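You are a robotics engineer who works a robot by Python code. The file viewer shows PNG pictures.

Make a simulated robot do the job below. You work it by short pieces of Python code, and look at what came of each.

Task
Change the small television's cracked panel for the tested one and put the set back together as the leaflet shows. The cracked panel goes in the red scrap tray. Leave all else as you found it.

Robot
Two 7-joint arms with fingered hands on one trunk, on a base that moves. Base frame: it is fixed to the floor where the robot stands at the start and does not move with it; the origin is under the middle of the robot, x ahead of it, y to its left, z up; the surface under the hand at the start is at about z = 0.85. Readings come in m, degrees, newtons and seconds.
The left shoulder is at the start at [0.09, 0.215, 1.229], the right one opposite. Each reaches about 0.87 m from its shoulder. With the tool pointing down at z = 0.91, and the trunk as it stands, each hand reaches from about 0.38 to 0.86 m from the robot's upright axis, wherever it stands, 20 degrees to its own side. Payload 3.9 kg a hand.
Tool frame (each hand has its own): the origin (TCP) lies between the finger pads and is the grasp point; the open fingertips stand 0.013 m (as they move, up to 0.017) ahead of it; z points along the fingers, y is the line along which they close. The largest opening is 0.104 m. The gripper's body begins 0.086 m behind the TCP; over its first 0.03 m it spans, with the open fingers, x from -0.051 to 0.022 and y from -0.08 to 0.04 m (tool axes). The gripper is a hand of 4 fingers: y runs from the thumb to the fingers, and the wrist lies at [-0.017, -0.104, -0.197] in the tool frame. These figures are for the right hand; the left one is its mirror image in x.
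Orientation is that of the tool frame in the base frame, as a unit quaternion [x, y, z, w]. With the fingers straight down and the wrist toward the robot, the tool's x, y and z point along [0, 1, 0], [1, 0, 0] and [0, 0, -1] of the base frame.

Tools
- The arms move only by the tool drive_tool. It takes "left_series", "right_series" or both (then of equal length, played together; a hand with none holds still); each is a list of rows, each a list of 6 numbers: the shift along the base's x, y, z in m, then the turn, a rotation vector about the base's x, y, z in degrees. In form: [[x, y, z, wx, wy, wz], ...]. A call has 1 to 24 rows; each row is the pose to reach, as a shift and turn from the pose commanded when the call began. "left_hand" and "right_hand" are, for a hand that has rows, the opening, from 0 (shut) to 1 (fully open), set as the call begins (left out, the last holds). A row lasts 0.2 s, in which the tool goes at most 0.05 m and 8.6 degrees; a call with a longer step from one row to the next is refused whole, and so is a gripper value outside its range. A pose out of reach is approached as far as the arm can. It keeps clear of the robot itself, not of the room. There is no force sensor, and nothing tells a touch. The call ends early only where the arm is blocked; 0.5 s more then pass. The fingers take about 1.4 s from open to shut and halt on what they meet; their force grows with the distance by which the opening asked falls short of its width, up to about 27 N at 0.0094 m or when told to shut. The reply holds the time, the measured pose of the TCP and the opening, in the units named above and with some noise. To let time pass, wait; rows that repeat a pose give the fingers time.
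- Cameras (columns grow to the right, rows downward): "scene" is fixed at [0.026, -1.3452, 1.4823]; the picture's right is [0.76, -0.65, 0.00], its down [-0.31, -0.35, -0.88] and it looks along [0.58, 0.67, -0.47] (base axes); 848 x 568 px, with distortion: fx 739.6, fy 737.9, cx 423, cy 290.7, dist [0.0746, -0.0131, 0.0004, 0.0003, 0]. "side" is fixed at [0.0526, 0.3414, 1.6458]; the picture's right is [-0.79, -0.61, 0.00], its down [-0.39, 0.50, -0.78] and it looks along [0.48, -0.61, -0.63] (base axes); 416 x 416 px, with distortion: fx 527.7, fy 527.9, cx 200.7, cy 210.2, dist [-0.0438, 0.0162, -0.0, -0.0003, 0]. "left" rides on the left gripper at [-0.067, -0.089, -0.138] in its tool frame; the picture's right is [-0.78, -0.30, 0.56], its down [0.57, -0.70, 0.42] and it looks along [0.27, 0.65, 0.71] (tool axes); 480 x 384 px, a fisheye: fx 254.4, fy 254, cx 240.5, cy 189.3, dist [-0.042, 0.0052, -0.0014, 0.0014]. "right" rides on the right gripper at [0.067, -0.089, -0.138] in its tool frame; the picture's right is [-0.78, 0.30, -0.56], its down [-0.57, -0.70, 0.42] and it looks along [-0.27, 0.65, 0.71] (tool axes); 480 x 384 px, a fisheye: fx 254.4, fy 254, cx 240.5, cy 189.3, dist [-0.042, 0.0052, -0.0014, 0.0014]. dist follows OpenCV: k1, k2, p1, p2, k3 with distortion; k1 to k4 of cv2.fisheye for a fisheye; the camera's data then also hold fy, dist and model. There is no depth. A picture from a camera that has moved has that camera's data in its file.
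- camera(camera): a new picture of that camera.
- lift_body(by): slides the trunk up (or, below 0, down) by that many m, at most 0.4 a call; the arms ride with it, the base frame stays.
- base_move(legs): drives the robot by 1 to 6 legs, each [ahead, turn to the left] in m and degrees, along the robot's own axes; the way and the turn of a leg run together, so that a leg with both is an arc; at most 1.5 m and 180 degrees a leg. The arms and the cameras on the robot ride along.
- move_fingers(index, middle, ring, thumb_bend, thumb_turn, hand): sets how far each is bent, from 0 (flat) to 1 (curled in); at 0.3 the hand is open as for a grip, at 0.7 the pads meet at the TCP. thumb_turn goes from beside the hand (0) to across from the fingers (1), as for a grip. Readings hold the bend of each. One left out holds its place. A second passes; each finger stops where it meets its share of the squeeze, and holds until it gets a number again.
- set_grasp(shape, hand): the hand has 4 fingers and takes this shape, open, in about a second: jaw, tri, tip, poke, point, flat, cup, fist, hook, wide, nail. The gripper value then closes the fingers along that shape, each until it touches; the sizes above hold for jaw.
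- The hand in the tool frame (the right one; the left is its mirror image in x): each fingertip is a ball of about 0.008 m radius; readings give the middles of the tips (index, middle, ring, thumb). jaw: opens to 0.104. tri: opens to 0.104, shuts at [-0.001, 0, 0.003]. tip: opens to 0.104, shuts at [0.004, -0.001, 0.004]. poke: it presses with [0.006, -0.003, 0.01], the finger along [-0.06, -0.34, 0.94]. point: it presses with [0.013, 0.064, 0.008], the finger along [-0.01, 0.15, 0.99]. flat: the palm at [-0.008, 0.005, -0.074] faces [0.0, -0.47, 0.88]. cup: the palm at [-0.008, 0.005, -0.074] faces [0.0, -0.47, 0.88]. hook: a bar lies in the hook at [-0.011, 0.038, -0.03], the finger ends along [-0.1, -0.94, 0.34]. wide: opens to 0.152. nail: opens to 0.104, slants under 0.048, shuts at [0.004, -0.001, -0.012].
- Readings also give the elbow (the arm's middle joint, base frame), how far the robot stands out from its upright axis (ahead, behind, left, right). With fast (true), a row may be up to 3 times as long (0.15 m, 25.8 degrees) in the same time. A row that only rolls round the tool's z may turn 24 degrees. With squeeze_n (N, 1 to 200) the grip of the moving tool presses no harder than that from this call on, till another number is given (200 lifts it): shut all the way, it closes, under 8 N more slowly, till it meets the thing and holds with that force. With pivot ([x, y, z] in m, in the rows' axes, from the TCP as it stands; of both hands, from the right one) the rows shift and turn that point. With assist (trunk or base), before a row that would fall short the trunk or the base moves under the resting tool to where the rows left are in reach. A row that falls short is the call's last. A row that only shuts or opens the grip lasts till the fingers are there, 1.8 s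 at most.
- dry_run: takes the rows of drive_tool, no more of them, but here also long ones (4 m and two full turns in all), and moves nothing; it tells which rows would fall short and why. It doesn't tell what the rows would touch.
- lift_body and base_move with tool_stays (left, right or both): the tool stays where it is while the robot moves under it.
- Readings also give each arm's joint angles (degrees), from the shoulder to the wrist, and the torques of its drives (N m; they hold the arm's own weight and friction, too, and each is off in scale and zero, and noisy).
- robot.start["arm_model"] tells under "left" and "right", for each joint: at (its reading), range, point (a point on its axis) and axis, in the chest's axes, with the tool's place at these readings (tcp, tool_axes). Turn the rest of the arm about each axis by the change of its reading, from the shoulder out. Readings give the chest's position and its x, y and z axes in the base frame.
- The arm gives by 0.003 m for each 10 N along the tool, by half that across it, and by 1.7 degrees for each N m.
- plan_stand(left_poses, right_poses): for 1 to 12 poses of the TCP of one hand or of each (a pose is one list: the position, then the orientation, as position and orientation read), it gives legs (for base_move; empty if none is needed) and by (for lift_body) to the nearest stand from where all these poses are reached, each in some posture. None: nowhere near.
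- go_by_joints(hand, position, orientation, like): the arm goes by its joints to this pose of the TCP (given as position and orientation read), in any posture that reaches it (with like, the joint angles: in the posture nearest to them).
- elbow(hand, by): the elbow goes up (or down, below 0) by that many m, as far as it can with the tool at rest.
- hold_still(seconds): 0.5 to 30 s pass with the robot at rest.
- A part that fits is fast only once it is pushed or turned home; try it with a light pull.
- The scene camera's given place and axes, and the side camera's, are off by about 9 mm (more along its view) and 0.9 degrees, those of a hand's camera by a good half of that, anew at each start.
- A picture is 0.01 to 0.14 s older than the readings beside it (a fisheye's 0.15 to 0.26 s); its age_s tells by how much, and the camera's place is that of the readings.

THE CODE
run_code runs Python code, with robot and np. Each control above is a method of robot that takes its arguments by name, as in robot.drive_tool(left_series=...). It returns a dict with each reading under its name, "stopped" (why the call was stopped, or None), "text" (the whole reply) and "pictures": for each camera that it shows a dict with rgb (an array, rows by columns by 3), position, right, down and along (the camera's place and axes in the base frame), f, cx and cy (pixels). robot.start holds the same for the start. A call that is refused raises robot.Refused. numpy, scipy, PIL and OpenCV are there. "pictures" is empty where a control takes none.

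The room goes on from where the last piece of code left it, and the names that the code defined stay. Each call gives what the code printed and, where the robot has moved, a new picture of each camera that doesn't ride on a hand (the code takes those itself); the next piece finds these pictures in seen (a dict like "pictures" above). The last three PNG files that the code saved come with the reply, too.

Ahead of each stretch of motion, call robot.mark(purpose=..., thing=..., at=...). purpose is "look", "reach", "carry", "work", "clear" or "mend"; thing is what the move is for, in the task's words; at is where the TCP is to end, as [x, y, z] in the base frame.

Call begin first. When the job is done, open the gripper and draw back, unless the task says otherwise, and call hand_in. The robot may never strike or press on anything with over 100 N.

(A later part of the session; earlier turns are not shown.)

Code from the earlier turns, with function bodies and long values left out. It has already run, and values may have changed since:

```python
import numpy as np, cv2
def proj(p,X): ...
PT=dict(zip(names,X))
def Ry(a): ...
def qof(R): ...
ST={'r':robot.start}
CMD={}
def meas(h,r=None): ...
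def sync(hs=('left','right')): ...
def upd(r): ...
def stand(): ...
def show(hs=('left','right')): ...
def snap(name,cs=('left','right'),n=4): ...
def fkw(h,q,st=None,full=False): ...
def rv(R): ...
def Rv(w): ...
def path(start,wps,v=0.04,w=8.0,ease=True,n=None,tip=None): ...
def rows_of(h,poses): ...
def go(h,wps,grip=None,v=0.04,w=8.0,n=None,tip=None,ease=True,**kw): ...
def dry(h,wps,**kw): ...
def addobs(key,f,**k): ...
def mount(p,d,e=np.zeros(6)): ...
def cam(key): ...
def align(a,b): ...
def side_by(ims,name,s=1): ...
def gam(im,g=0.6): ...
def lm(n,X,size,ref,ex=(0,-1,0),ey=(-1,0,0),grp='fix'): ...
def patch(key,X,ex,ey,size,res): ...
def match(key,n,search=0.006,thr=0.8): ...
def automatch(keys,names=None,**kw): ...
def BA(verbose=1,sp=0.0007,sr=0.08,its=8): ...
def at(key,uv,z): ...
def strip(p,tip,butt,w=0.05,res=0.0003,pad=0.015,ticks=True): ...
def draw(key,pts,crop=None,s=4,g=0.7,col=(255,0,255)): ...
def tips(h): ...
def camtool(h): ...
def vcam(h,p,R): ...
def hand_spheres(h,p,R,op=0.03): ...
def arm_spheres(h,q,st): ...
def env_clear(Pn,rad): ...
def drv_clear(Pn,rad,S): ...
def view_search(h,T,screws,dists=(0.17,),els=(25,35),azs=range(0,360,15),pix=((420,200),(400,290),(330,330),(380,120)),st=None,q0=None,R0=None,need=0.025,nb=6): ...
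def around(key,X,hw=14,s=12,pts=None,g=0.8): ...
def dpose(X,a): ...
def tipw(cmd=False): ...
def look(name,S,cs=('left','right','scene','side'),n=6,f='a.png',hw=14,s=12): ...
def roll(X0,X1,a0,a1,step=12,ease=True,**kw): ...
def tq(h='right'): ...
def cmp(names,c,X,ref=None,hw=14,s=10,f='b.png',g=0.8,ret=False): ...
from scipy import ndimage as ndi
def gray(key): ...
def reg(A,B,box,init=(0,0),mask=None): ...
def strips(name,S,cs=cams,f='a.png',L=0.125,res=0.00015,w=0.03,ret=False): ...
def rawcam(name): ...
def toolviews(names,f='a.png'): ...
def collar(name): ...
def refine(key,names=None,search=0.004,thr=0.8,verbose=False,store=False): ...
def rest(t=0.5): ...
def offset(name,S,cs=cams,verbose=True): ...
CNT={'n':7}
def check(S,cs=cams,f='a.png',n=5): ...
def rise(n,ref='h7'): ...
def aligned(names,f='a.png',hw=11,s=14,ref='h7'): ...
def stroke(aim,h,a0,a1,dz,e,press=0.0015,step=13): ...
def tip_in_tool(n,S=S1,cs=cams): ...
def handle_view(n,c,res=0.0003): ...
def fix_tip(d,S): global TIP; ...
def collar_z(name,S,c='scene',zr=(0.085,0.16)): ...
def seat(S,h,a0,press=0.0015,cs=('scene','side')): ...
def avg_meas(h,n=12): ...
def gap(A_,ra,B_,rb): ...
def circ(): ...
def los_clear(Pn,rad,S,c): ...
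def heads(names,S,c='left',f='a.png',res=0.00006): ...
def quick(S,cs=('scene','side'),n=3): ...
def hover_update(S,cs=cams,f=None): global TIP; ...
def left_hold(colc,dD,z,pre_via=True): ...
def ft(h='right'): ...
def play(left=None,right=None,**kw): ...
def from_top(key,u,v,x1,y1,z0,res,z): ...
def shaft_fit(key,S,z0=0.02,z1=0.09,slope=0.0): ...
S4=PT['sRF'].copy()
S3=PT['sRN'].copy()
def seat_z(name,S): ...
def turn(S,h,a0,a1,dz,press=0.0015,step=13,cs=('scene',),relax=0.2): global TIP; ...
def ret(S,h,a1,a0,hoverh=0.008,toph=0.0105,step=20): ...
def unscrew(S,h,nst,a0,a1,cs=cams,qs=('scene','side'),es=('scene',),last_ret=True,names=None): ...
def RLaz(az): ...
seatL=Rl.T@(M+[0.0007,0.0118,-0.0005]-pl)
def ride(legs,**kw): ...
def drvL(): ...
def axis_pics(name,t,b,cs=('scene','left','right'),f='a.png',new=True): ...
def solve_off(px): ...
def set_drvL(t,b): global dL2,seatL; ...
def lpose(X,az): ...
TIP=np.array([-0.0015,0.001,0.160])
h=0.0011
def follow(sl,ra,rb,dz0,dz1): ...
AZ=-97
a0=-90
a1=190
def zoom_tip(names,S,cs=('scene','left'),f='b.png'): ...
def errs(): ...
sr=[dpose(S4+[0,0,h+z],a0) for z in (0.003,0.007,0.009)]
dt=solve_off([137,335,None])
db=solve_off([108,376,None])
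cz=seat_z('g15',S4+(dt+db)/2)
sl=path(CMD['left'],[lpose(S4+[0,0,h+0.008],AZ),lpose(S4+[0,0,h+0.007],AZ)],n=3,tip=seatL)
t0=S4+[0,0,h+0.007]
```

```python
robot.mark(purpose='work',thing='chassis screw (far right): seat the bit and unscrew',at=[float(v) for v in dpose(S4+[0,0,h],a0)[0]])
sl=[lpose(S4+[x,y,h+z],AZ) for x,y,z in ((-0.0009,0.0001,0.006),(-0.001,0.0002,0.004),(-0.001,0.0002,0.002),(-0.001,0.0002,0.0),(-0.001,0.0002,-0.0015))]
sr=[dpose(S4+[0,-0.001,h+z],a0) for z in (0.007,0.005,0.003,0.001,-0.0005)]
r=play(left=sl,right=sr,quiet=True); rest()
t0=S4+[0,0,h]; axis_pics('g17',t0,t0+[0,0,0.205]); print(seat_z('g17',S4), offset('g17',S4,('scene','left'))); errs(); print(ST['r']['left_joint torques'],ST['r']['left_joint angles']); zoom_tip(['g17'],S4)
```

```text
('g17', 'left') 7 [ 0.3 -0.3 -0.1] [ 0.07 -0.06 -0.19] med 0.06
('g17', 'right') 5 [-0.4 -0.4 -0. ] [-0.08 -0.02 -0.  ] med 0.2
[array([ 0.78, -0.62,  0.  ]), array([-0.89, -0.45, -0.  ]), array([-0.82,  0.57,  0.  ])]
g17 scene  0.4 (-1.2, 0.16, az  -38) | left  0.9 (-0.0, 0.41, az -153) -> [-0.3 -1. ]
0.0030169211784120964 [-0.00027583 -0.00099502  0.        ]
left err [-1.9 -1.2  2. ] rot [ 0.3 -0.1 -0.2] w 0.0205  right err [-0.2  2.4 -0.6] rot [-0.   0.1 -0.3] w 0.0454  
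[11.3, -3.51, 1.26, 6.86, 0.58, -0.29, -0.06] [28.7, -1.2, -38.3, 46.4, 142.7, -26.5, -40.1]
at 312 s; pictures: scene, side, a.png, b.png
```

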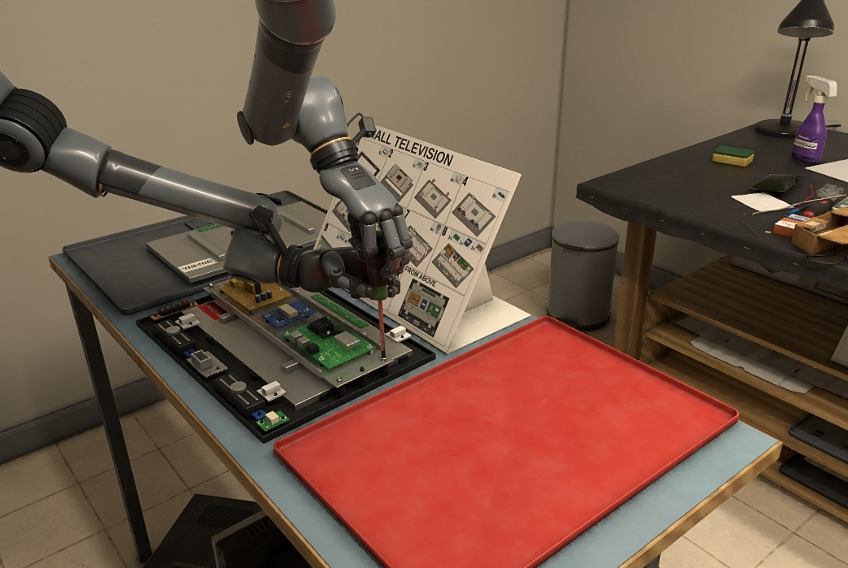

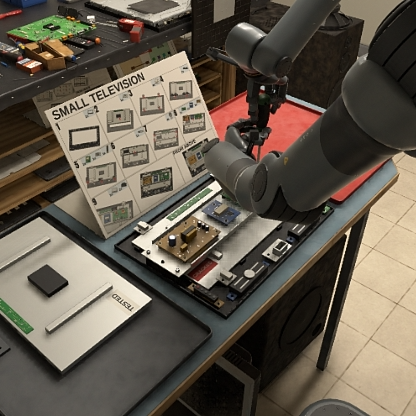

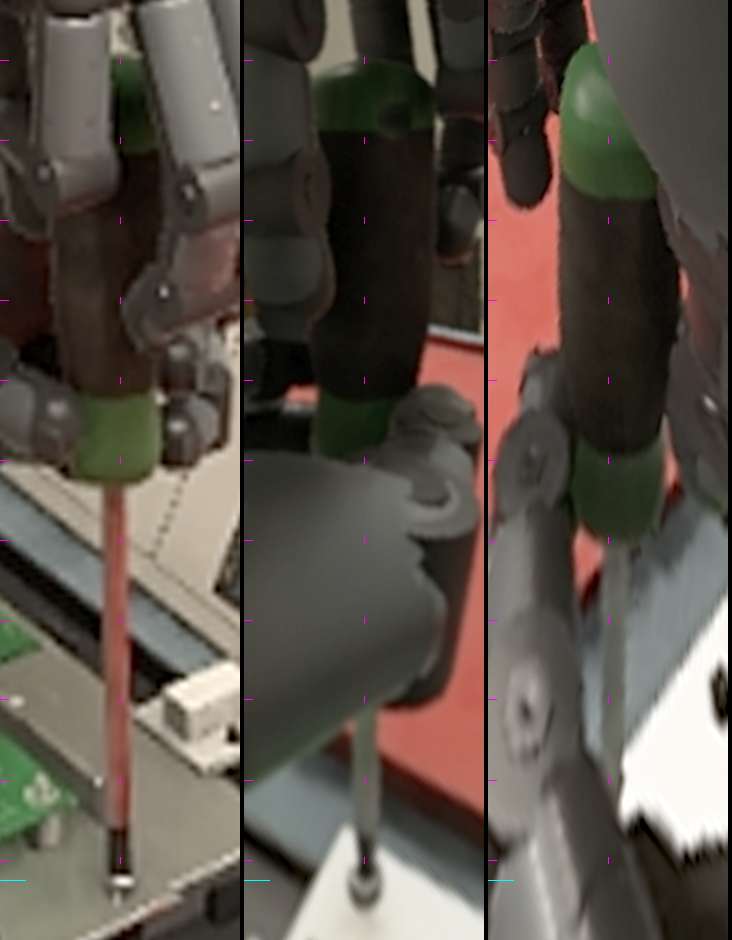

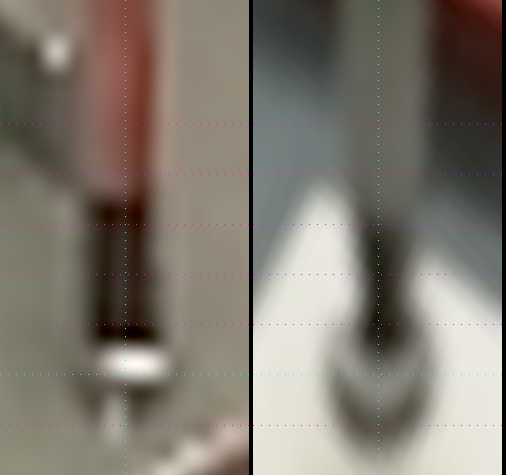

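```python
def bit_z(name,S,c='scene'):
    """height of the red/dark boundary of the shaft over S"""
    p=cam((name,c)); v=S-p['position']; ex=np.cross([0,0,-1.],v); ex/=np.linalg.norm(ex)
    zs=np.arange(0.006,0.034,0.0001); xs=np.arange(-0.0012,0.00121,0.0004)
    Xg=S+zs[:,None,None]*np.array([0,0,1.])+xs[None,:,None]*ex; m=proj(p,Xg.reshape(-1,3)).reshape(len(zs),len(xs),2).astype(np.float32)
    I=cv2.remap(p['rgb'].astype(np.float32),m[...,0],m[...,1],cv2.INTER_CUBIC).mean(1).mean(1)
    g=np.roll(ndi.uniform_filter1d(I,30),-20)-np.roll(ndi.uniform_filter1d(I,30),20); g[:35]=0; g[-35:]=0; k=g.argmax()
    lo=I[max(0,k-50):k-20].mean(); hi=I[k+20:k+50].mean(); seg=np.clip((I[k-25:k+25]-lo)/(hi-lo),0,1)
    return zs[k+25]-seg.sum()*0.0001-0.00005
print([round(bit_z(n_,S4)*1e3,2) for n_ in('g16','g17')])
LOFF=np.array([0.001,0.0,0.0])
def turn2(S,h,a0,a1,dz,az,press=0.0015,step=14,rg=0.16,lo=0.33):
    play(left=[lpose(S+LOFF+[0,0,h-0.001],az)],right=[dpose(S+[0,0,h],a0)],rh=rg,quiet=True)
    n=int(np.ceil(abs(a1-a0)/step))+1; sp=np.ones(n); sp[0]=sp[-1]=0.5; u=np.cumsum(sp)/sp.sum()
    sr=[dpose(S+[0,0,h-press],a0)]+[dpose(S+[0,0,h-press+dz*f],a0+(a1-a0)*f) for f in u]
    sl=[lpose(S+LOFF+[0,0,h-0.001+dz*f],az) for f in np.r_[0,u]]
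    return play(left=sl,right=sr,lh=lo,quiet=True)
def look2(S,cs=('scene','left'),n=3):
    CNT['n']+=1; name='h%d'%CNT['n']; snap(name,cs,n)
    for c in cs:
        if c in('left','right'): refine((name,c),search=0.008)
    d=offset(name,S,cs,True); print('   bit %.2f collar %.2f'%(bit_z(name,S)*1e3-13,seat_z(name,S)*1e3),'t7',tq()[6]); errs(); return name,d
r=turn2(S4,h,a0,a1,0.0007*280/360,AZ); print(r['stopped']); rest()
n_,d=look2(S4); t0=S4+[0,0,h]; axis_pics('g18',t0,t0+[0,0,0.205]); ft('right'); ft('left'); print(ST['r']['left_joint angles'],ST['r']['right_joint angles'])
```

```text
[np.float64(21.61), np.float64(14.45)]
None
h53 scene -0.0 (-0.4, 0.14, az  -38) | left  1.1 (-0.1, 0.46, az -154) -> [-0.6 -0.7]
   bit 2.02 collar 3.02 t7 0.08
left err [-1.8  1.5  0.5] rot [ 0.3  0.1 -0.1] w 0.0329  right err [-0.2  3.5  1.8] rot [ 0.1  0.2 -0.2] w 0.0234  
('g18', 'left') 7 [-1.1 -2.  -0.3] [ 0.    0.   -0.24] med 0.22
('g18', 'right') 4 [ 0.6 -1.1  1.4] [-0.03 -0.02 -0.08] med 0.2
[array([ 0.78, -0.62,  0.  ]), array([-0.9 , -0.44, -0.  ]), array([0.43, 0.9 , 0.  ])]
[[9.0, 21.1, 4.1], [-10.8, 17.6, 4.1], [-29.5, -4.5, -65.4], [0.3, -21.7, 2.1]] [0.6, 0.62, 1.0, 0.6, 1.0] 0.0234
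[[-8.8, 24.8, 4.3], [10.8, 24.5, 3.4], [30.3, -6.7, -53.8], [0.4, -26.1, 3.7]] [0.56, 0.57, 0.95, 0.57, 1.0] 0.0329
[29.1, -1.5, -38.1, 45.5, 142.8, -26.9, -40.2] [81.3, 35.6, -120.9, 47.9, -50.0, 90.4, 4.1]
at 318 s; pictures: scene, side, a.png
```

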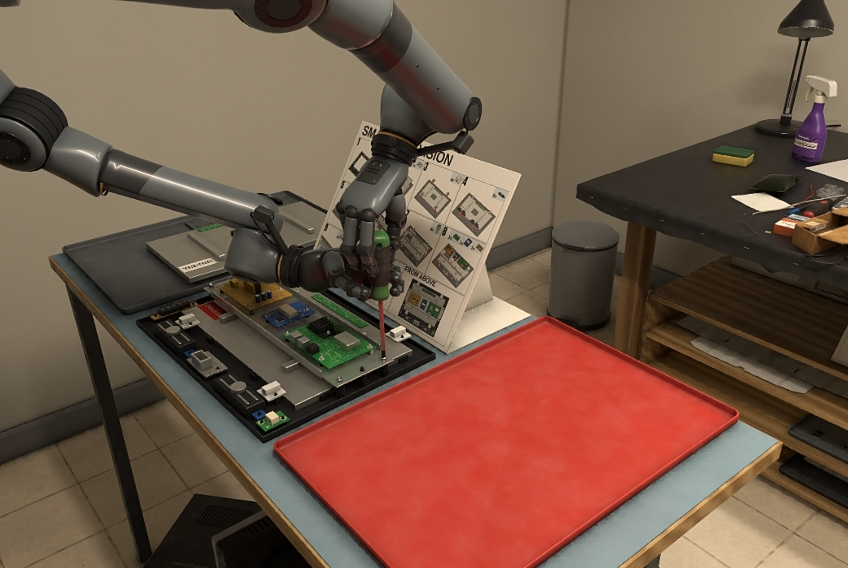

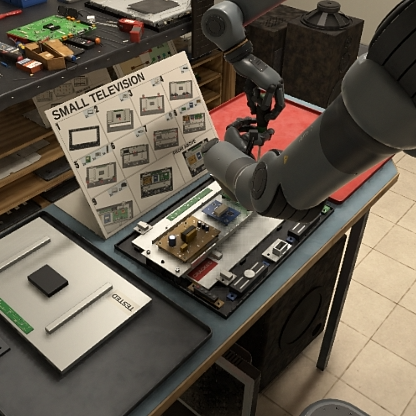

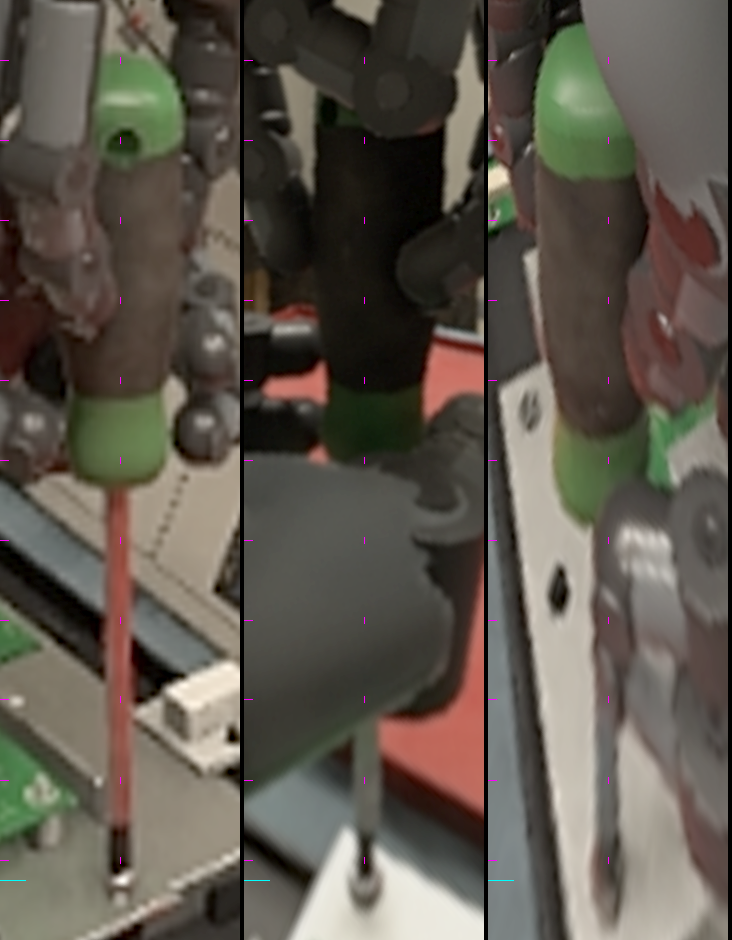

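```python
def back2(S,h,a1,a0,az,step=20,lg=0.11,ro=0.42):
    play(left=[CMD['left']],lh=lg,quiet=True)
    n=int(np.ceil(abs(a1-a0)/step))+1; sp=np.ones(n); sp[0]=sp[-1]=0.5; u=np.cumsum(sp)/sp.sum()
    sr=[CMD['right']]+[dpose(S+[0,0,h-0.0015*(1-min(1,2*f))],a1+(a0-a1)*f) for f in u]
    return play(right=sr,rh=ro,quiet=True)
dz=0.0007*280/360; h+=dz
r=back2(S4,h,a1,a0,AZ); print(r['stopped'])
n_,d=look2(S4); t0=S4+[0,0,h]; axis_pics('g19',t0,t0+[0,0,0.205]); ft('right'); ft('left')
```

```text
None
h54 scene  0.2 (-0.5, 0.14, az  -38) | left  0.9 (-0.3, 0.37, az -154) -> [-0.4 -0.8]
   bit 2.11 collar 3.22 t7 0.06
left err [-1.8  1.7  0.5] rot [ 0.5  0.2 -0.1] w 0.0206  right err [-0.2  3.1  0.4] rot [ 0.   0.  -0.2] w 0.0440  
('g19', 'left') 8 [-0.5 -2.2 -0.6] [-0.02 -0.01 -0.34] med 0.19
('g19', 'right') 5 [-0.1  0.3 -0.3] [-0.01 -0.25  0.81] med 0.39
[array([ 0.78, -0.62,  0.  ]), array([-0.9 , -0.44, -0.  ]), array([-0.83,  0.56,  0.  ])]
[[8.9, 29.3, 4.0], [-10.6, 29.9, 3.4], [-29.5, -7.2, -54.7], [-0.5, -30.9, 3.3]] [0.53, 0.53, 0.95, 0.53, 1.0] 0.044
[[-8.1, 17.9, 4.1], [10.5, 19.1, 2.4], [29.6, -5.5, -63.9], [-0.2, -18.1, 2.0]] [0.63, 0.62, 1.0, 0.62, 1.0] 0.0206
at 324 s; pictures: scene, side, a.png
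```

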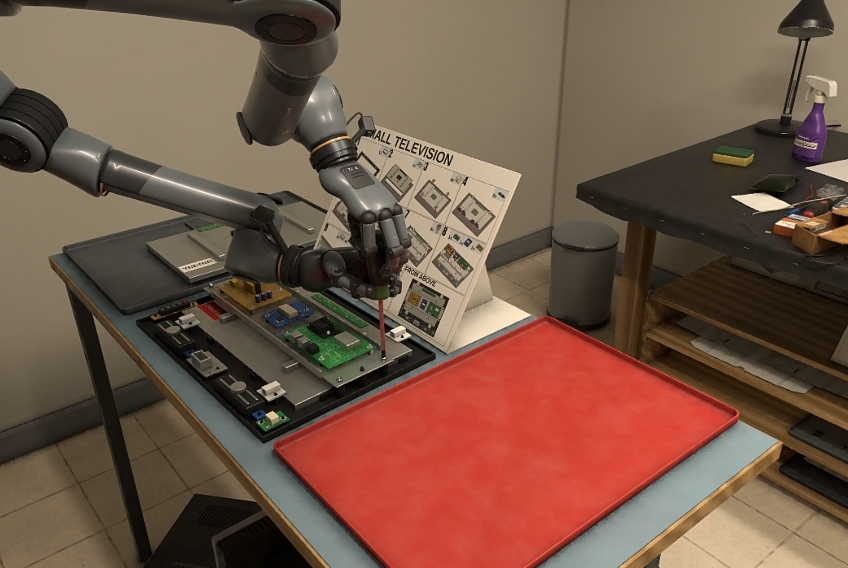

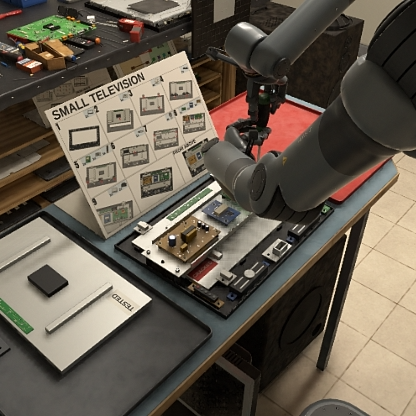

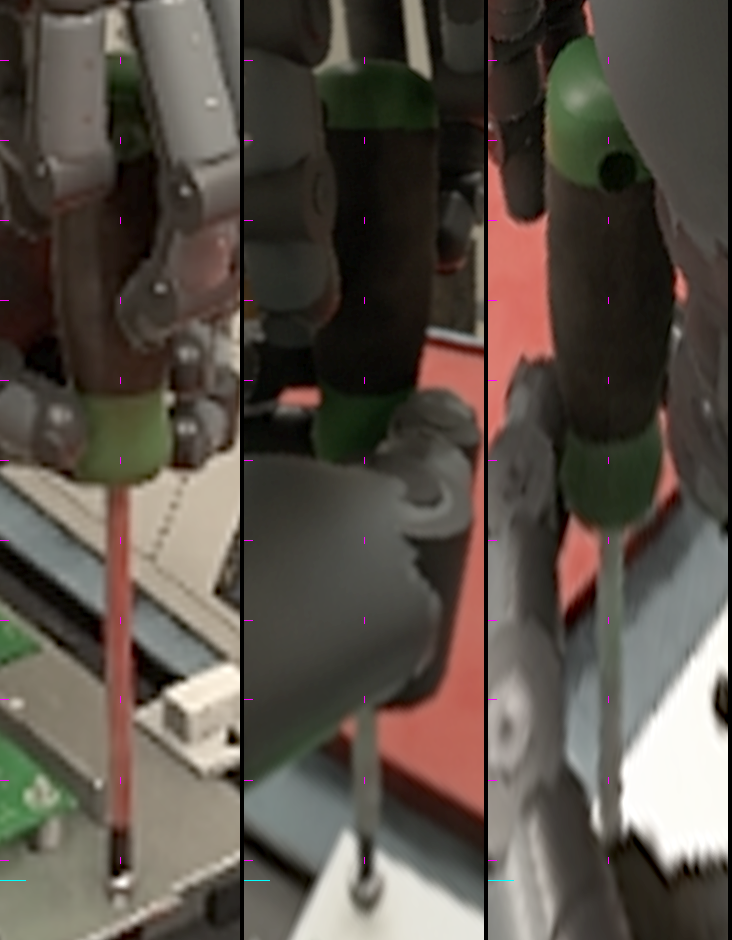

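```python
bz=[2.11]
for k in range(3):
    r=turn2(S4,h,a0,a1,min(dz,0.0029-h),AZ); h=min(h+dz,0.0029)
    n_,d=look2(S4); bz.append(bit_z(n_,S4)*1e3-13)
    if r['stopped'] or np.linalg.norm(d)>0.0025 or k==2: break
    r=back2(S4,h,a1,a0,AZ)
    n_,d=look2(S4)
    if r['stopped'] or np.linalg.norm(d)>0.0025: break
print(np.round(bz,2),h); t0=S4+[0,0,h]; axis_pics('g20',t0,t0+[0,0,0.205]); ft('right'); ft('left'); print(ST['r']['left_joint angles'],ST['r']['right_joint angles'])
```

```text
h55 scene  0.1 (-0.9, 0.15, az  -38) | left  1.1 (-0.0, 0.48, az -154) -> [-0.5 -0.9]
   bit 2.87 collar 3.82 t7 0.12
left err [-1.5  0.4  1. ] rot [ 0.4 -0.  -0.2] w 0.0353  right err [-1.4  2.9  0.3] rot [ 0.2  0.  -0. ] w 0.0242  
h56 scene -0.1 (-0.4, 0.13, az  -38) | left  0.4 (-0.4, 0.39, az -154) -> [-0.2 -0.2]
   bit 3.01 collar 4.02 t7 0.1
left err [-0.8  0.5  0.1] rot [ 0.4 -0.  -0.2] w 0.0194  right err [-0.8  1.5  0.2] rot [-0.1 -0.1 -0.2] w 0.0438  
h57 scene  0.4 (-1.2, 0.13, az  -38) | left  1.0 (-0.1, 0.48, az -154) -> [-0.4 -1. ]
   bit 3.23 collar 5.02 t7 0.1
left err [-2.4  1.2  0.8] rot [ 0.4 -0.  -0.2] w 0.0343  right err [-0.8  3.7  1.5] rot [ 0.1 -0.1 -0.3] w 0.0244  
h58 scene  0.4 (-1.2, 0.12, az  -38) | left  1.0 (-0.3, 0.35, az -154) -> [-0.3 -1. ]
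   bit 3.27 collar 4.82 t7 0.07
left err [-1.1  0.9 -0.2] rot [ 0.5 -0.  -0.1] w 0.0183  right err [-0.3  3.8  1. ] rot [-0.1  0.3 -0.1] w 0.0442  
h59 scene -0.6 (-0.7, 0.17, az  -38) | left  1.1 (-0.0, 0.45, az -154) -> [-0.9 -0.3]
   bit 3.46 collar 5.42 t7 0.14
left err [-1.  1.  0.] rot [ 0.5 -0.  -0.1] w 0.0339  right err [0.8 1.4 1.3] rot [ 0.2  0.1 -0.4] w 0.0234  
[2.11 2.87 3.23 3.46] 0.0029
('g20', 'left') 6 [-0.5 -0.6  0.6] [ 0.05 -0.05 -0.18] med 0.16
('g20', 'right') 4 [ 0.4 -0.9  1.8] [-0.03  0.   -0.07] med 0.23
[array([ 0.78, -0.62,  0.  ]), array([-0.9 , -0.44, -0.  ]), array([0.43, 0.9 , 0.  ])]
[[9.6, 20.1, 4.2], [-10.5, 19.2, 4.4], [-30.4, -4.7, -64.5], [-1.2, -18.6, 1.3]] [0.61, 0.61, 1.0, 0.61, 1.0] 0.0234
[[-8.2, 25.4, 4.3], [11.1, 25.1, 4.2], [29.8, -7.5, -53.6], [0.3, -26.4, 2.4]] [0.57, 0.57, 0.95, 0.57, 1.0] 0.0339
[29.1, -1.0, -38.8, 46.8, 142.7, -26.0, -39.3] [84.3, 34.8, -127.5, 49.1, -43.8, 88.4, 2.7]
at 357 s; pictures: scene, side, a.png
```

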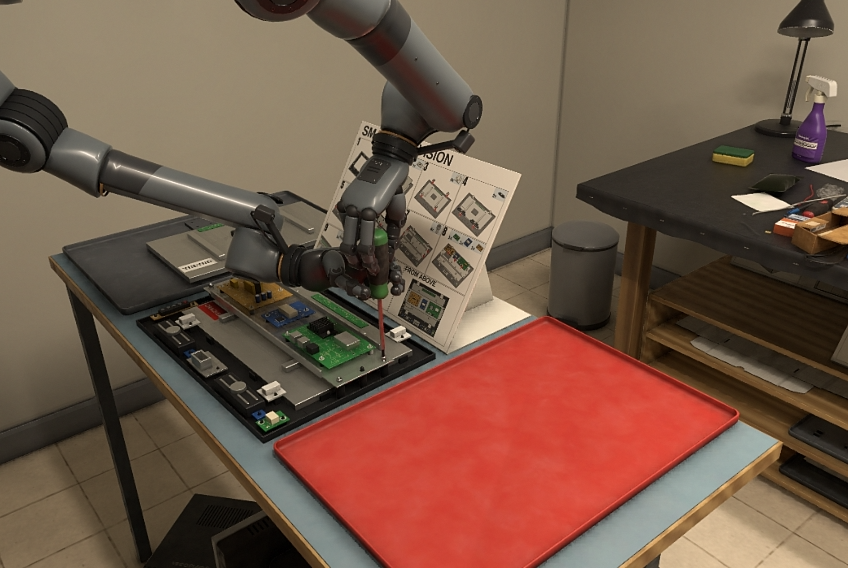

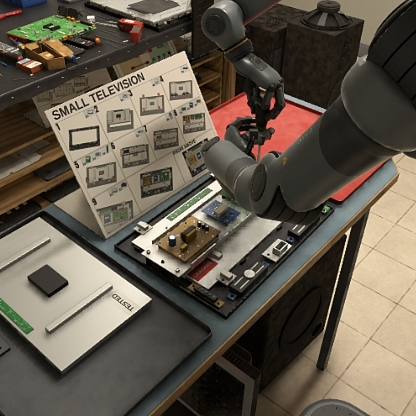

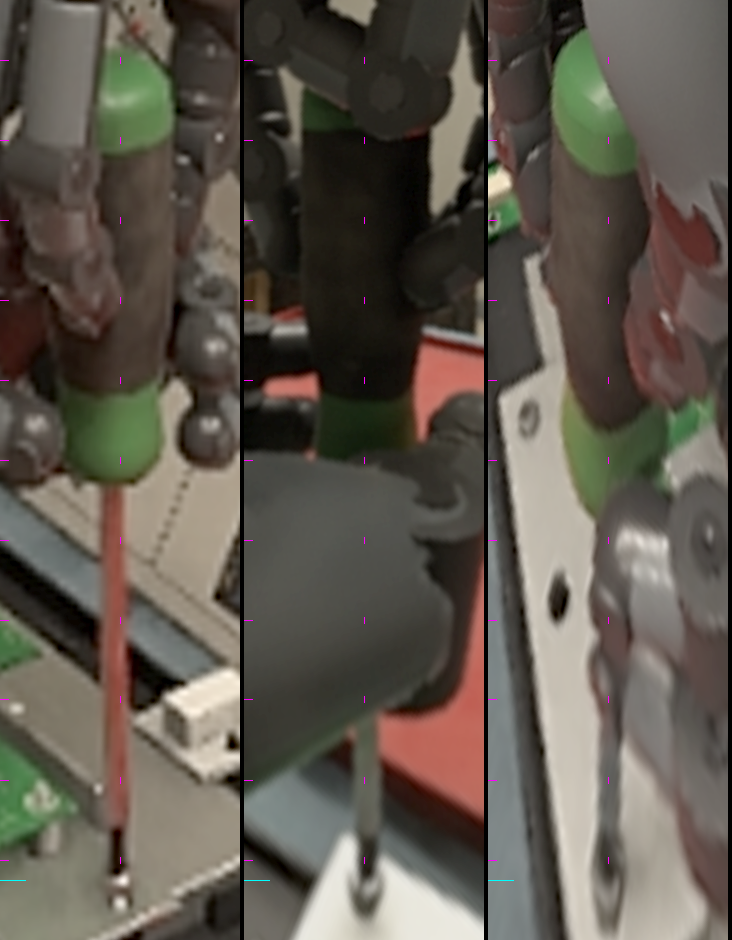

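```python
r=back2(S4,h,a1,a0,AZ); n1,d=look2(S4,n=5)
if not r['stopped'] and np.linalg.norm(d)<0.0025:
    r=turn2(S4,h,a0,a1,0.0001,AZ); rest(); n2,d=look2(S4,n=5)
heads(['g17','g18','g20',n2],S4,'scene','a.png'); heads(['g17','g18','g20',n2],S4,'left','b.png')
print([round(bit_z(n_,S4)*1e3-13,2) for n_ in ('g17','g18','g19','g20',n1,n2)])
```

```text
h60 scene  0.2 (-0.8, 0.15, az  -38) | left  0.8 (-0.5, 0.38, az -154) -> [-0.3 -0.7]
   bit 3.63 collar 6.02 t7 0.03
left err [-1.4  0.6 -0.1] rot [ 0.4  0.1 -0.1] w 0.0190  right err [-0.5  3.4  0.2] rot [-0.1  0.3 -0.1] w 0.0441  
h61 scene -0.4 ( 0.1, 0.16, az  -38) | left  1.4 (-0.1, 0.45, az -154) -> [-1.  -0.6]
   bit 3.39 collar 4.22 t7 0.1
left err [-1.3  1.4 -0.7] rot [ 0.5 -0.1 -0.1] w 0.0351  right err [-1.1  3.4  0.5] rot [ 0.2  0.1 -0.3] w 0.0254  
[np.float64(1.45), np.float64(2.03), np.float64(2.11), np.float64(3.5), np.float64(3.63), np.float64(3.39)]
at 370 s; pictures: scene, side, a.png, b.png
```

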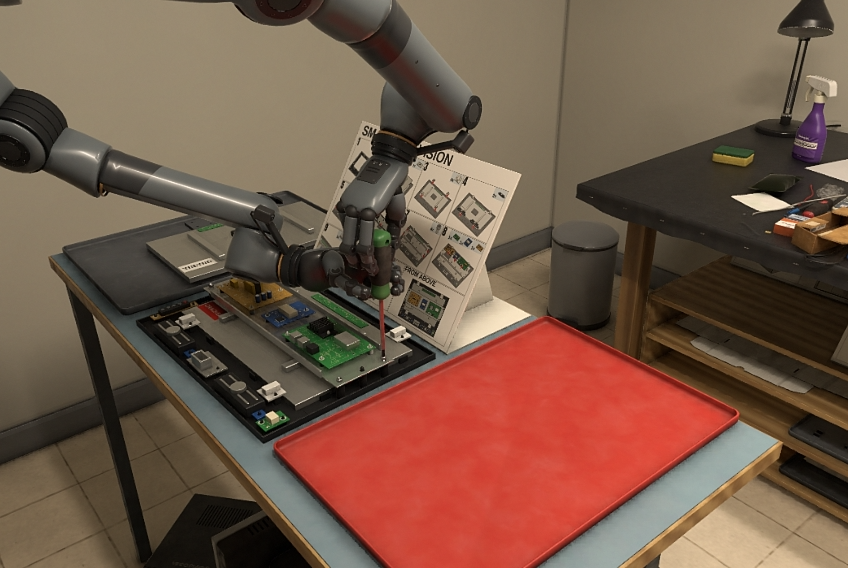

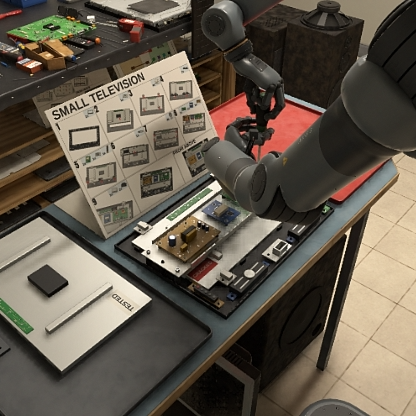

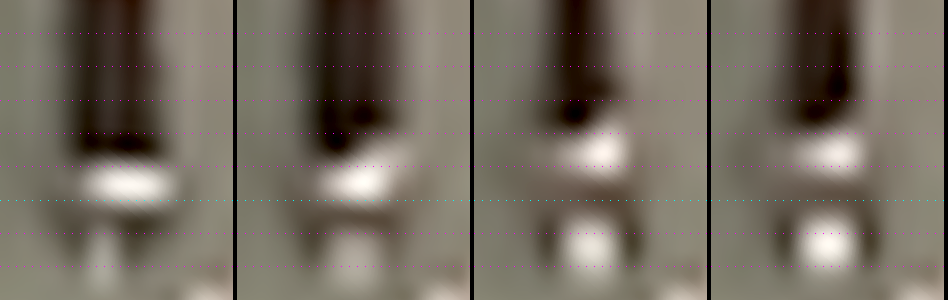

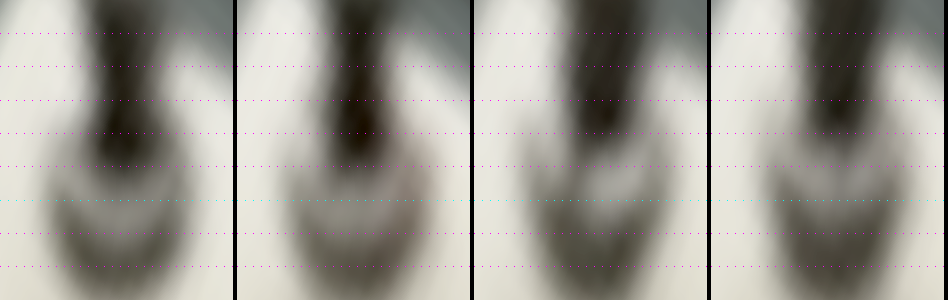

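```python
print({k:np.round(PT[k],4) for k in PT if k.startswith('pin') or k.startswith('s')})
for A0,A1 in((-90,190),(-90,210),(-100,200)):
    w=[dpose(S4+[0,0,0.022],170)]+[dpose(S4+(S3-S4)*f+[0,0,0.022],170+(A0-170)*f) for f in (0.2,0.4,0.6,0.8,1)]+[dpose(S3,a) for a in np.linspace(A0,A1,11)]
    dry('right',w)
dry('left',[lpose(S4+[0,0,0.022],AZ),lpose(S3+[0,0,0.022],AZ),lpose(S3,AZ)])
dry('left',[lpose(S4+[0,0,0.022],AZ),lpose(S3+[0,0,0.022],AZ-5),lpose(S3,AZ-5)])
for az in(-97,-102,-108):
    pl,Rl=lpose(S3,az); print(az,env_clear(*hand_spheres('left',pl,Rl,0.035)),min(gap(*hand_spheres('right',*dpose(S3,a),0.045),*hand_spheres('left',pl,Rl,0.035)) for a in range(-90,200,10)))
pl,Rl=lpose(S4,AZ); print('now',env_clear(*hand_spheres('left',pl,Rl,0.035)),min(gap(*hand_spheres('right',*dpose(S4,a),0.045),*hand_spheres('left',pl,Rl,0.035)) for a in range(-90,200,10)))
```

```text
{'sLN': array([ 0.5348, -0.2132,  0.8827]), 'sLF': array([ 0.6149, -0.2159,  0.8832]), 'pinL': array([ 0.575 , -0.2146,  0.8824]), 'sRN': array([ 0.5236, -0.6064,  0.8828]), 'sRF': array([ 0.6041, -0.6089,  0.8827]), 'pinR': array([ 0.5638, -0.6073,  0.8831]), 'spL': array([ 0.4211, -0.2998,  0.8781]), 'spR': array([ 0.4146, -0.5138,  0.8783]), 'pinRp': array([ 0.5641, -0.6082,  0.8816]), 'pinLp': array([ 0.5753, -0.2146,  0.8821])}
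every row is in reach
right fingertips at the last pose, as now bent (base frame): [[0.506, -0.618, 1.039], [0.505, -0.597, 1.04], [0.525, -0.575, 1.108], [0.546, -0.601, 1.041]]
every row is in reach
right fingertips at the last pose, as now bent (base frame): [[0.511, -0.623, 1.039], [0.504, -0.604, 1.04], [0.515, -0.576, 1.108], [0.543, -0.594, 1.041]]
every row is in reach
right fingertips at the last pose, as now bent (base frame): [[0.508, -0.62, 1.039], [0.504, -0.601, 1.04], [0.52, -0.575, 1.108], [0.545, -0.598, 1.041]]
every row is in reach
left fingertips at the last pose, as now bent (base frame): [[0.548, -0.612, 1.009], [0.548, -0.61, 0.99], [0.523, -0.548, 0.976], [0.497, -0.604, 1.003]]
every row is in reach
left fingertips at the last pose, as now bent (base frame): [[0.547, -0.614, 1.009], [0.547, -0.613, 0.99], [0.528, -0.548, 0.976], [0.498, -0.602, 1.003]]
-97 0.036569775184006614 0.010163494804628784
-102 0.036569775184006614 0.010103587052267405
-108 0.036569775184006614 0.010165216956096757
now 0.03751154235748966 0.010163494804628784
at 370 s; pictures: scene, side
```

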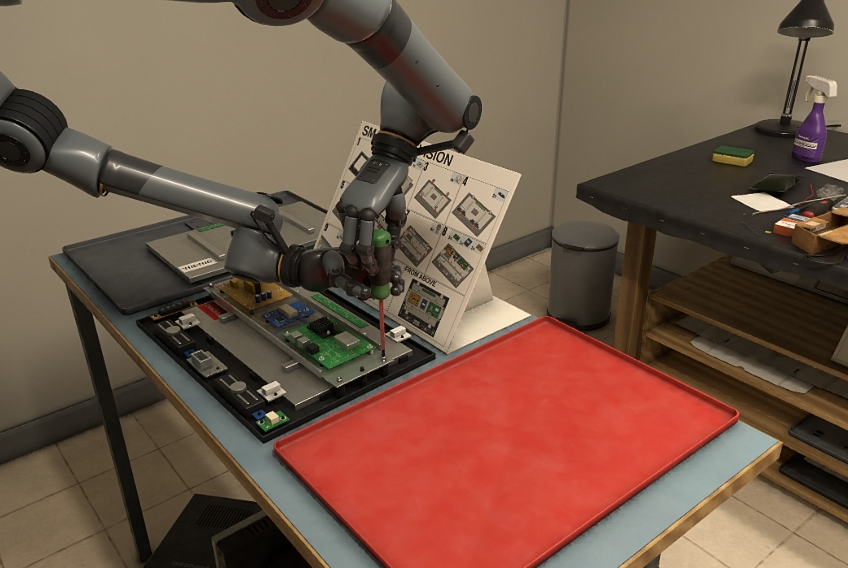

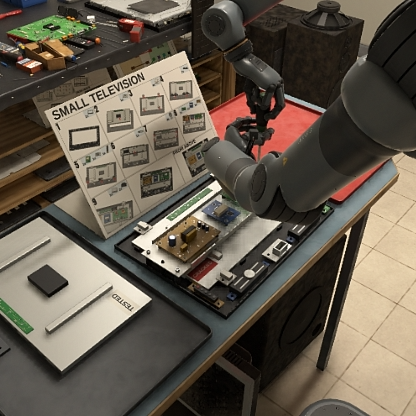

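```python
def transfer(Sa,ha,aa,Sb,hb,ab,aza,azb,top_=0.018,hov=0.008,step=19,lo=0.5):
    n=int(np.ceil(abs(aa-ab)/step))+3; sp=np.ones(n); sp[[0,-2]]=0.45; sp[-1]=0.15; sp[1]=sp[-3]=0.85; u=np.cumsum(sp)/sp.sum()
    hs=np.full(n,top_); hs[-3]=top_-0.002; hs[-2]=(top_+hb+hov)/2-0.001; hs[-1]=hb+hov
    X=[Sa+[0,0,ha+0.004],Sa+[0,0,ha+0.011]]+[Sa+(Sb-Sa)*min(1,f*1.04)+[0,0,z] for f,z in zip(u,hs)]
    A=[aa,aa]+[aa+(ab-aa)*f for f in u]; Z_=[aza,aza]+[aza+(azb-aza)*f for f in u]
    r=play(left=[lpose(x+LOFF-[0,0,0.001],z) for x,z in zip(X,Z_)],right=[dpose(x,a) for x,a in zip(X,A)],lh=lo,quiet=True); rest(); return r
robot.mark(purpose='reach',thing='chassis screw (near right), with the screwdriver',at=[float(v) for v in dpose(S3+[0,0,0.008],a0)[0]])
TIPN=TIP.copy()
r=transfer(S4,h,a1,S3,0.0,a0,AZ,AZ); print(r['stopped']); h=0
t0=S3+[0,0,0.008]; axis_pics('g21',t0,t0+[0,0,0.205]); print(bit_z('g21',S3)*1e3-13,seat_z('g21',S3), offset('g21',S3,('scene','left','right'))); errs(); zoom_tip(['g21'],S3,('scene','left','right')); print(ST['r']['left_joint angles'],ST['r']['right_joint angles'])
```

```text
None
('g21', 'left') 8 [ 0.3 -0.8  0.1] [ 0.01  0.   -0.25] med 0.1
('g21', 'right') 5 [-0.4 -0.7 -0.2] [-0.05 -0.01 -0.05] med 0.47
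[array([ 0.83, -0.56,  0.  ]), array([-0.9 , -0.44, -0.  ]), array([-0.82,  0.58,  0.  ])]
g21 scene -0.4 ( 0.2, 0.13, az  -34) | left  0.7 (-0.0, 0.44, az -154) | right  1.4 (-1.4, 0.16, az  145) -> [-0.8  0.4]
8.660398505255625 0.010063394358838962 [-0.00078726  0.00042658  0.        ]
left err [-1.7 -0.7  1.3] rot [ 0.5 -0.1 -0.1] w 0.0509  right err [0.1 2.6 0.5] rot [ 0.   0.3 -0.2] w 0.0246  
[15.5, 7.6, -47.7, 71.9, 140.2, -14.5, -36.2] [65.0, 56.1, -95.5, 119.4, 59.7, -101.3, 172.3]
at 375 s; pictures: scene, side, a.png, b.png
```

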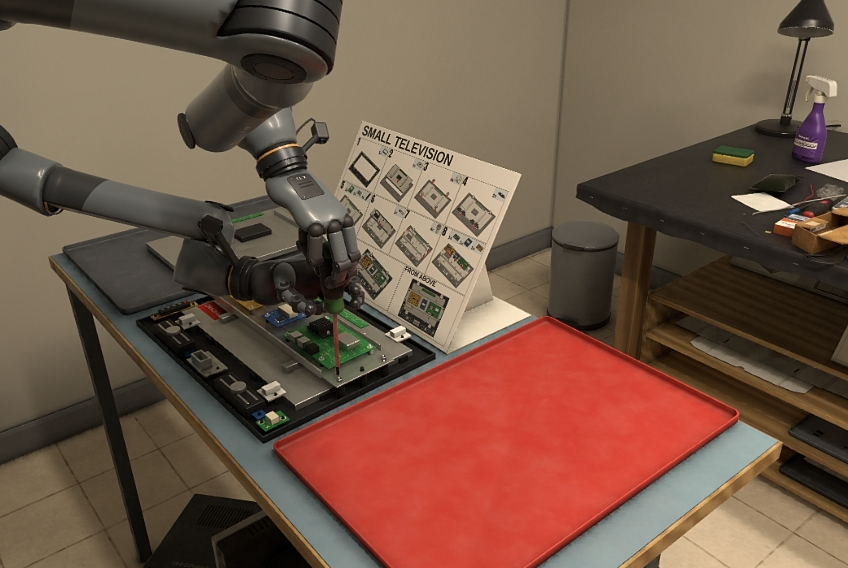

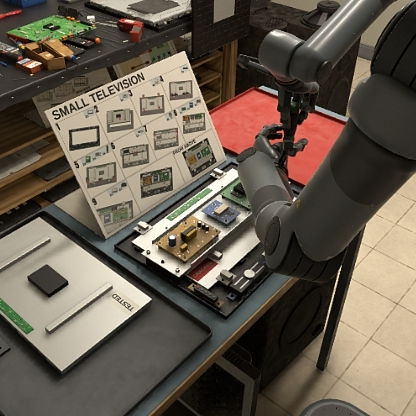

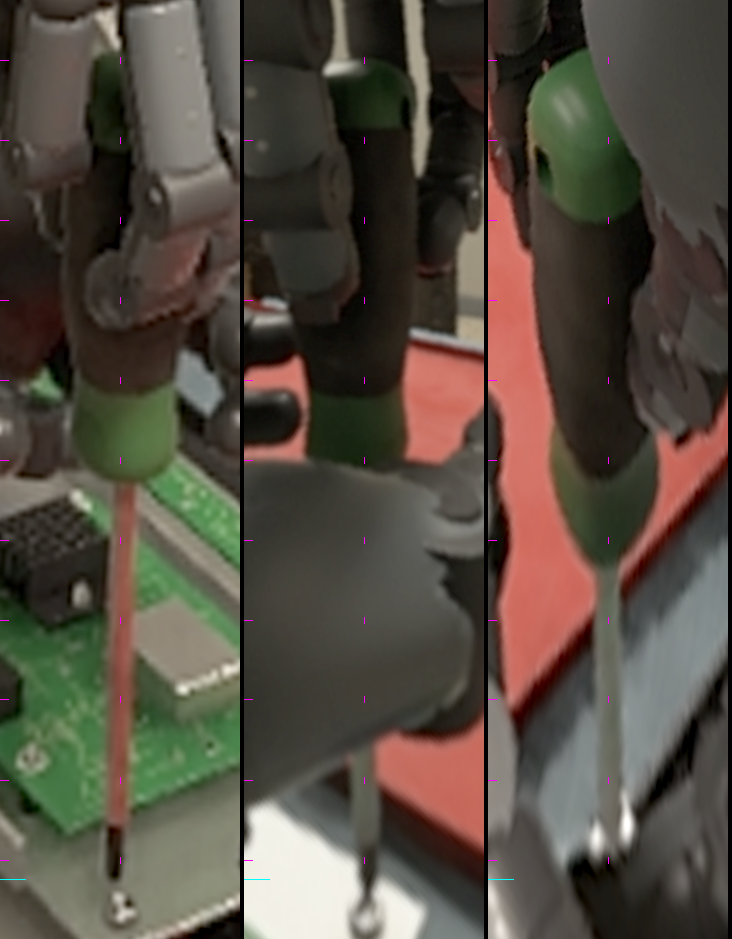

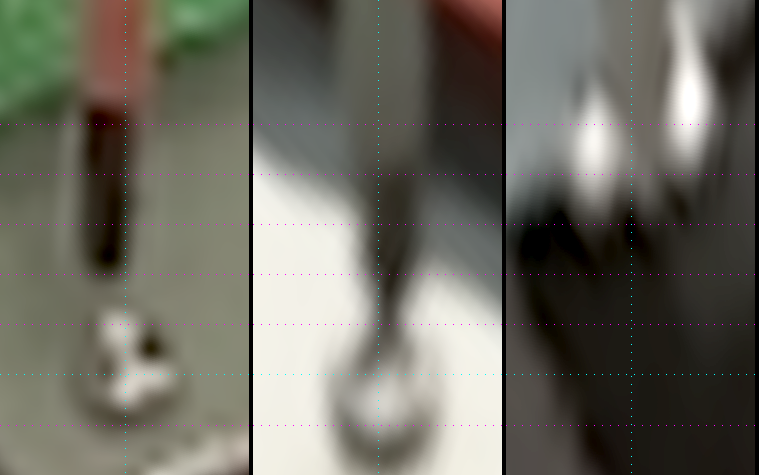

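```python
C=np.array([0.001,-0.0009,0])
robot.mark(purpose='work',thing='chassis screw (near right): seat the bit and unscrew',at=[float(v) for v in dpose(S3,a0)[0]])
zs_=(0.0065,0.0045)
r=play(left=[lpose(S3+LOFF+[0,0,z-0.001],AZ) for z in zs_],right=[dpose(S3+C+[0,0,z],a0) for z in zs_],lh=0.36,quiet=True); rest()
n_,d=look2(S3,n=5); zoom_tip(['g21',n_],S3)
```

```text
h62 scene  2.0 (-0.2, 0.14, az  -34) | left -1.2 (-0.2, 0.42, az -154) -> [ 1.8 -0.9]
   bit 5.24 collar 6.06 t7 0.07
left err [-2.5  0.7  1.3] rot [ 0.5 -0.1 -0.1] w 0.0369  right err [0.5 1.6 0.2] rot [-0.   0.3 -0.1] w 0.0241
at 376 s; pictures: scene, side, b.png
```

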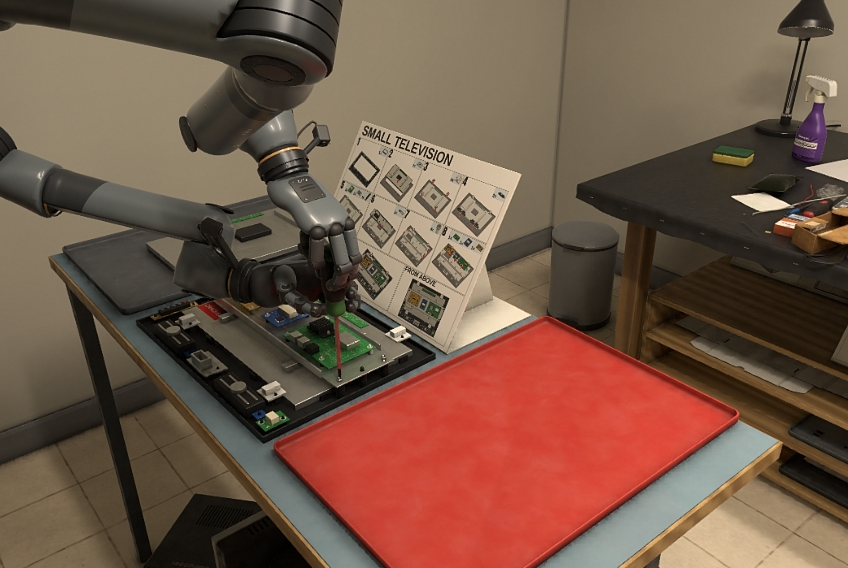

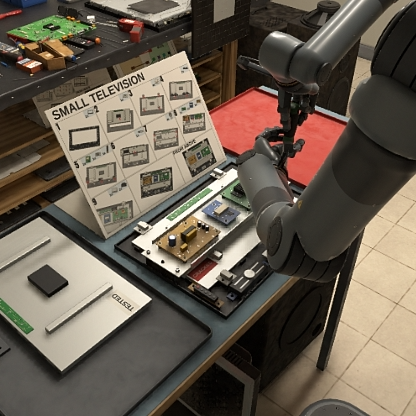

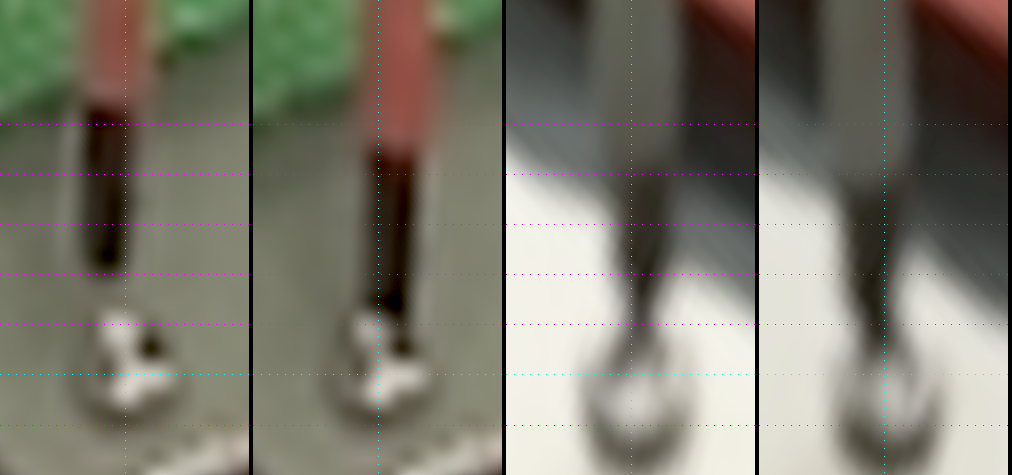

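```python
C=np.array([-0.0001,-0.001,0])
zs_=(0.0042,0.0025,0.0005,-0.001)
r=play(left=[lpose(S3+LOFF+[0,0,max(z,0)-0.001],AZ) for z in zs_],right=[dpose(S3+C+[0,0,z],a0) for z in zs_],quiet=True); rest()
n0=n_; n_,d=look2(S3,n=5); zoom_tip([n0,n_],S3)
```

```text
h63 scene  0.9 (-0.4, 0.13, az  -34) | left  0.4 ( 0.1, 0.44, az -154) -> [ 0.3 -1. ]
   bit 0.25 collar 1.06 t7 0.05
left err [-2.2  1.   1.8] rot [ 0.4 -0.  -0.2] w 0.0367  right err [0.8 3.1 0.7] rot [-0.   0.3 -0.2] w 0.0244
at 378 s; pictures: scene, side, b.png
```

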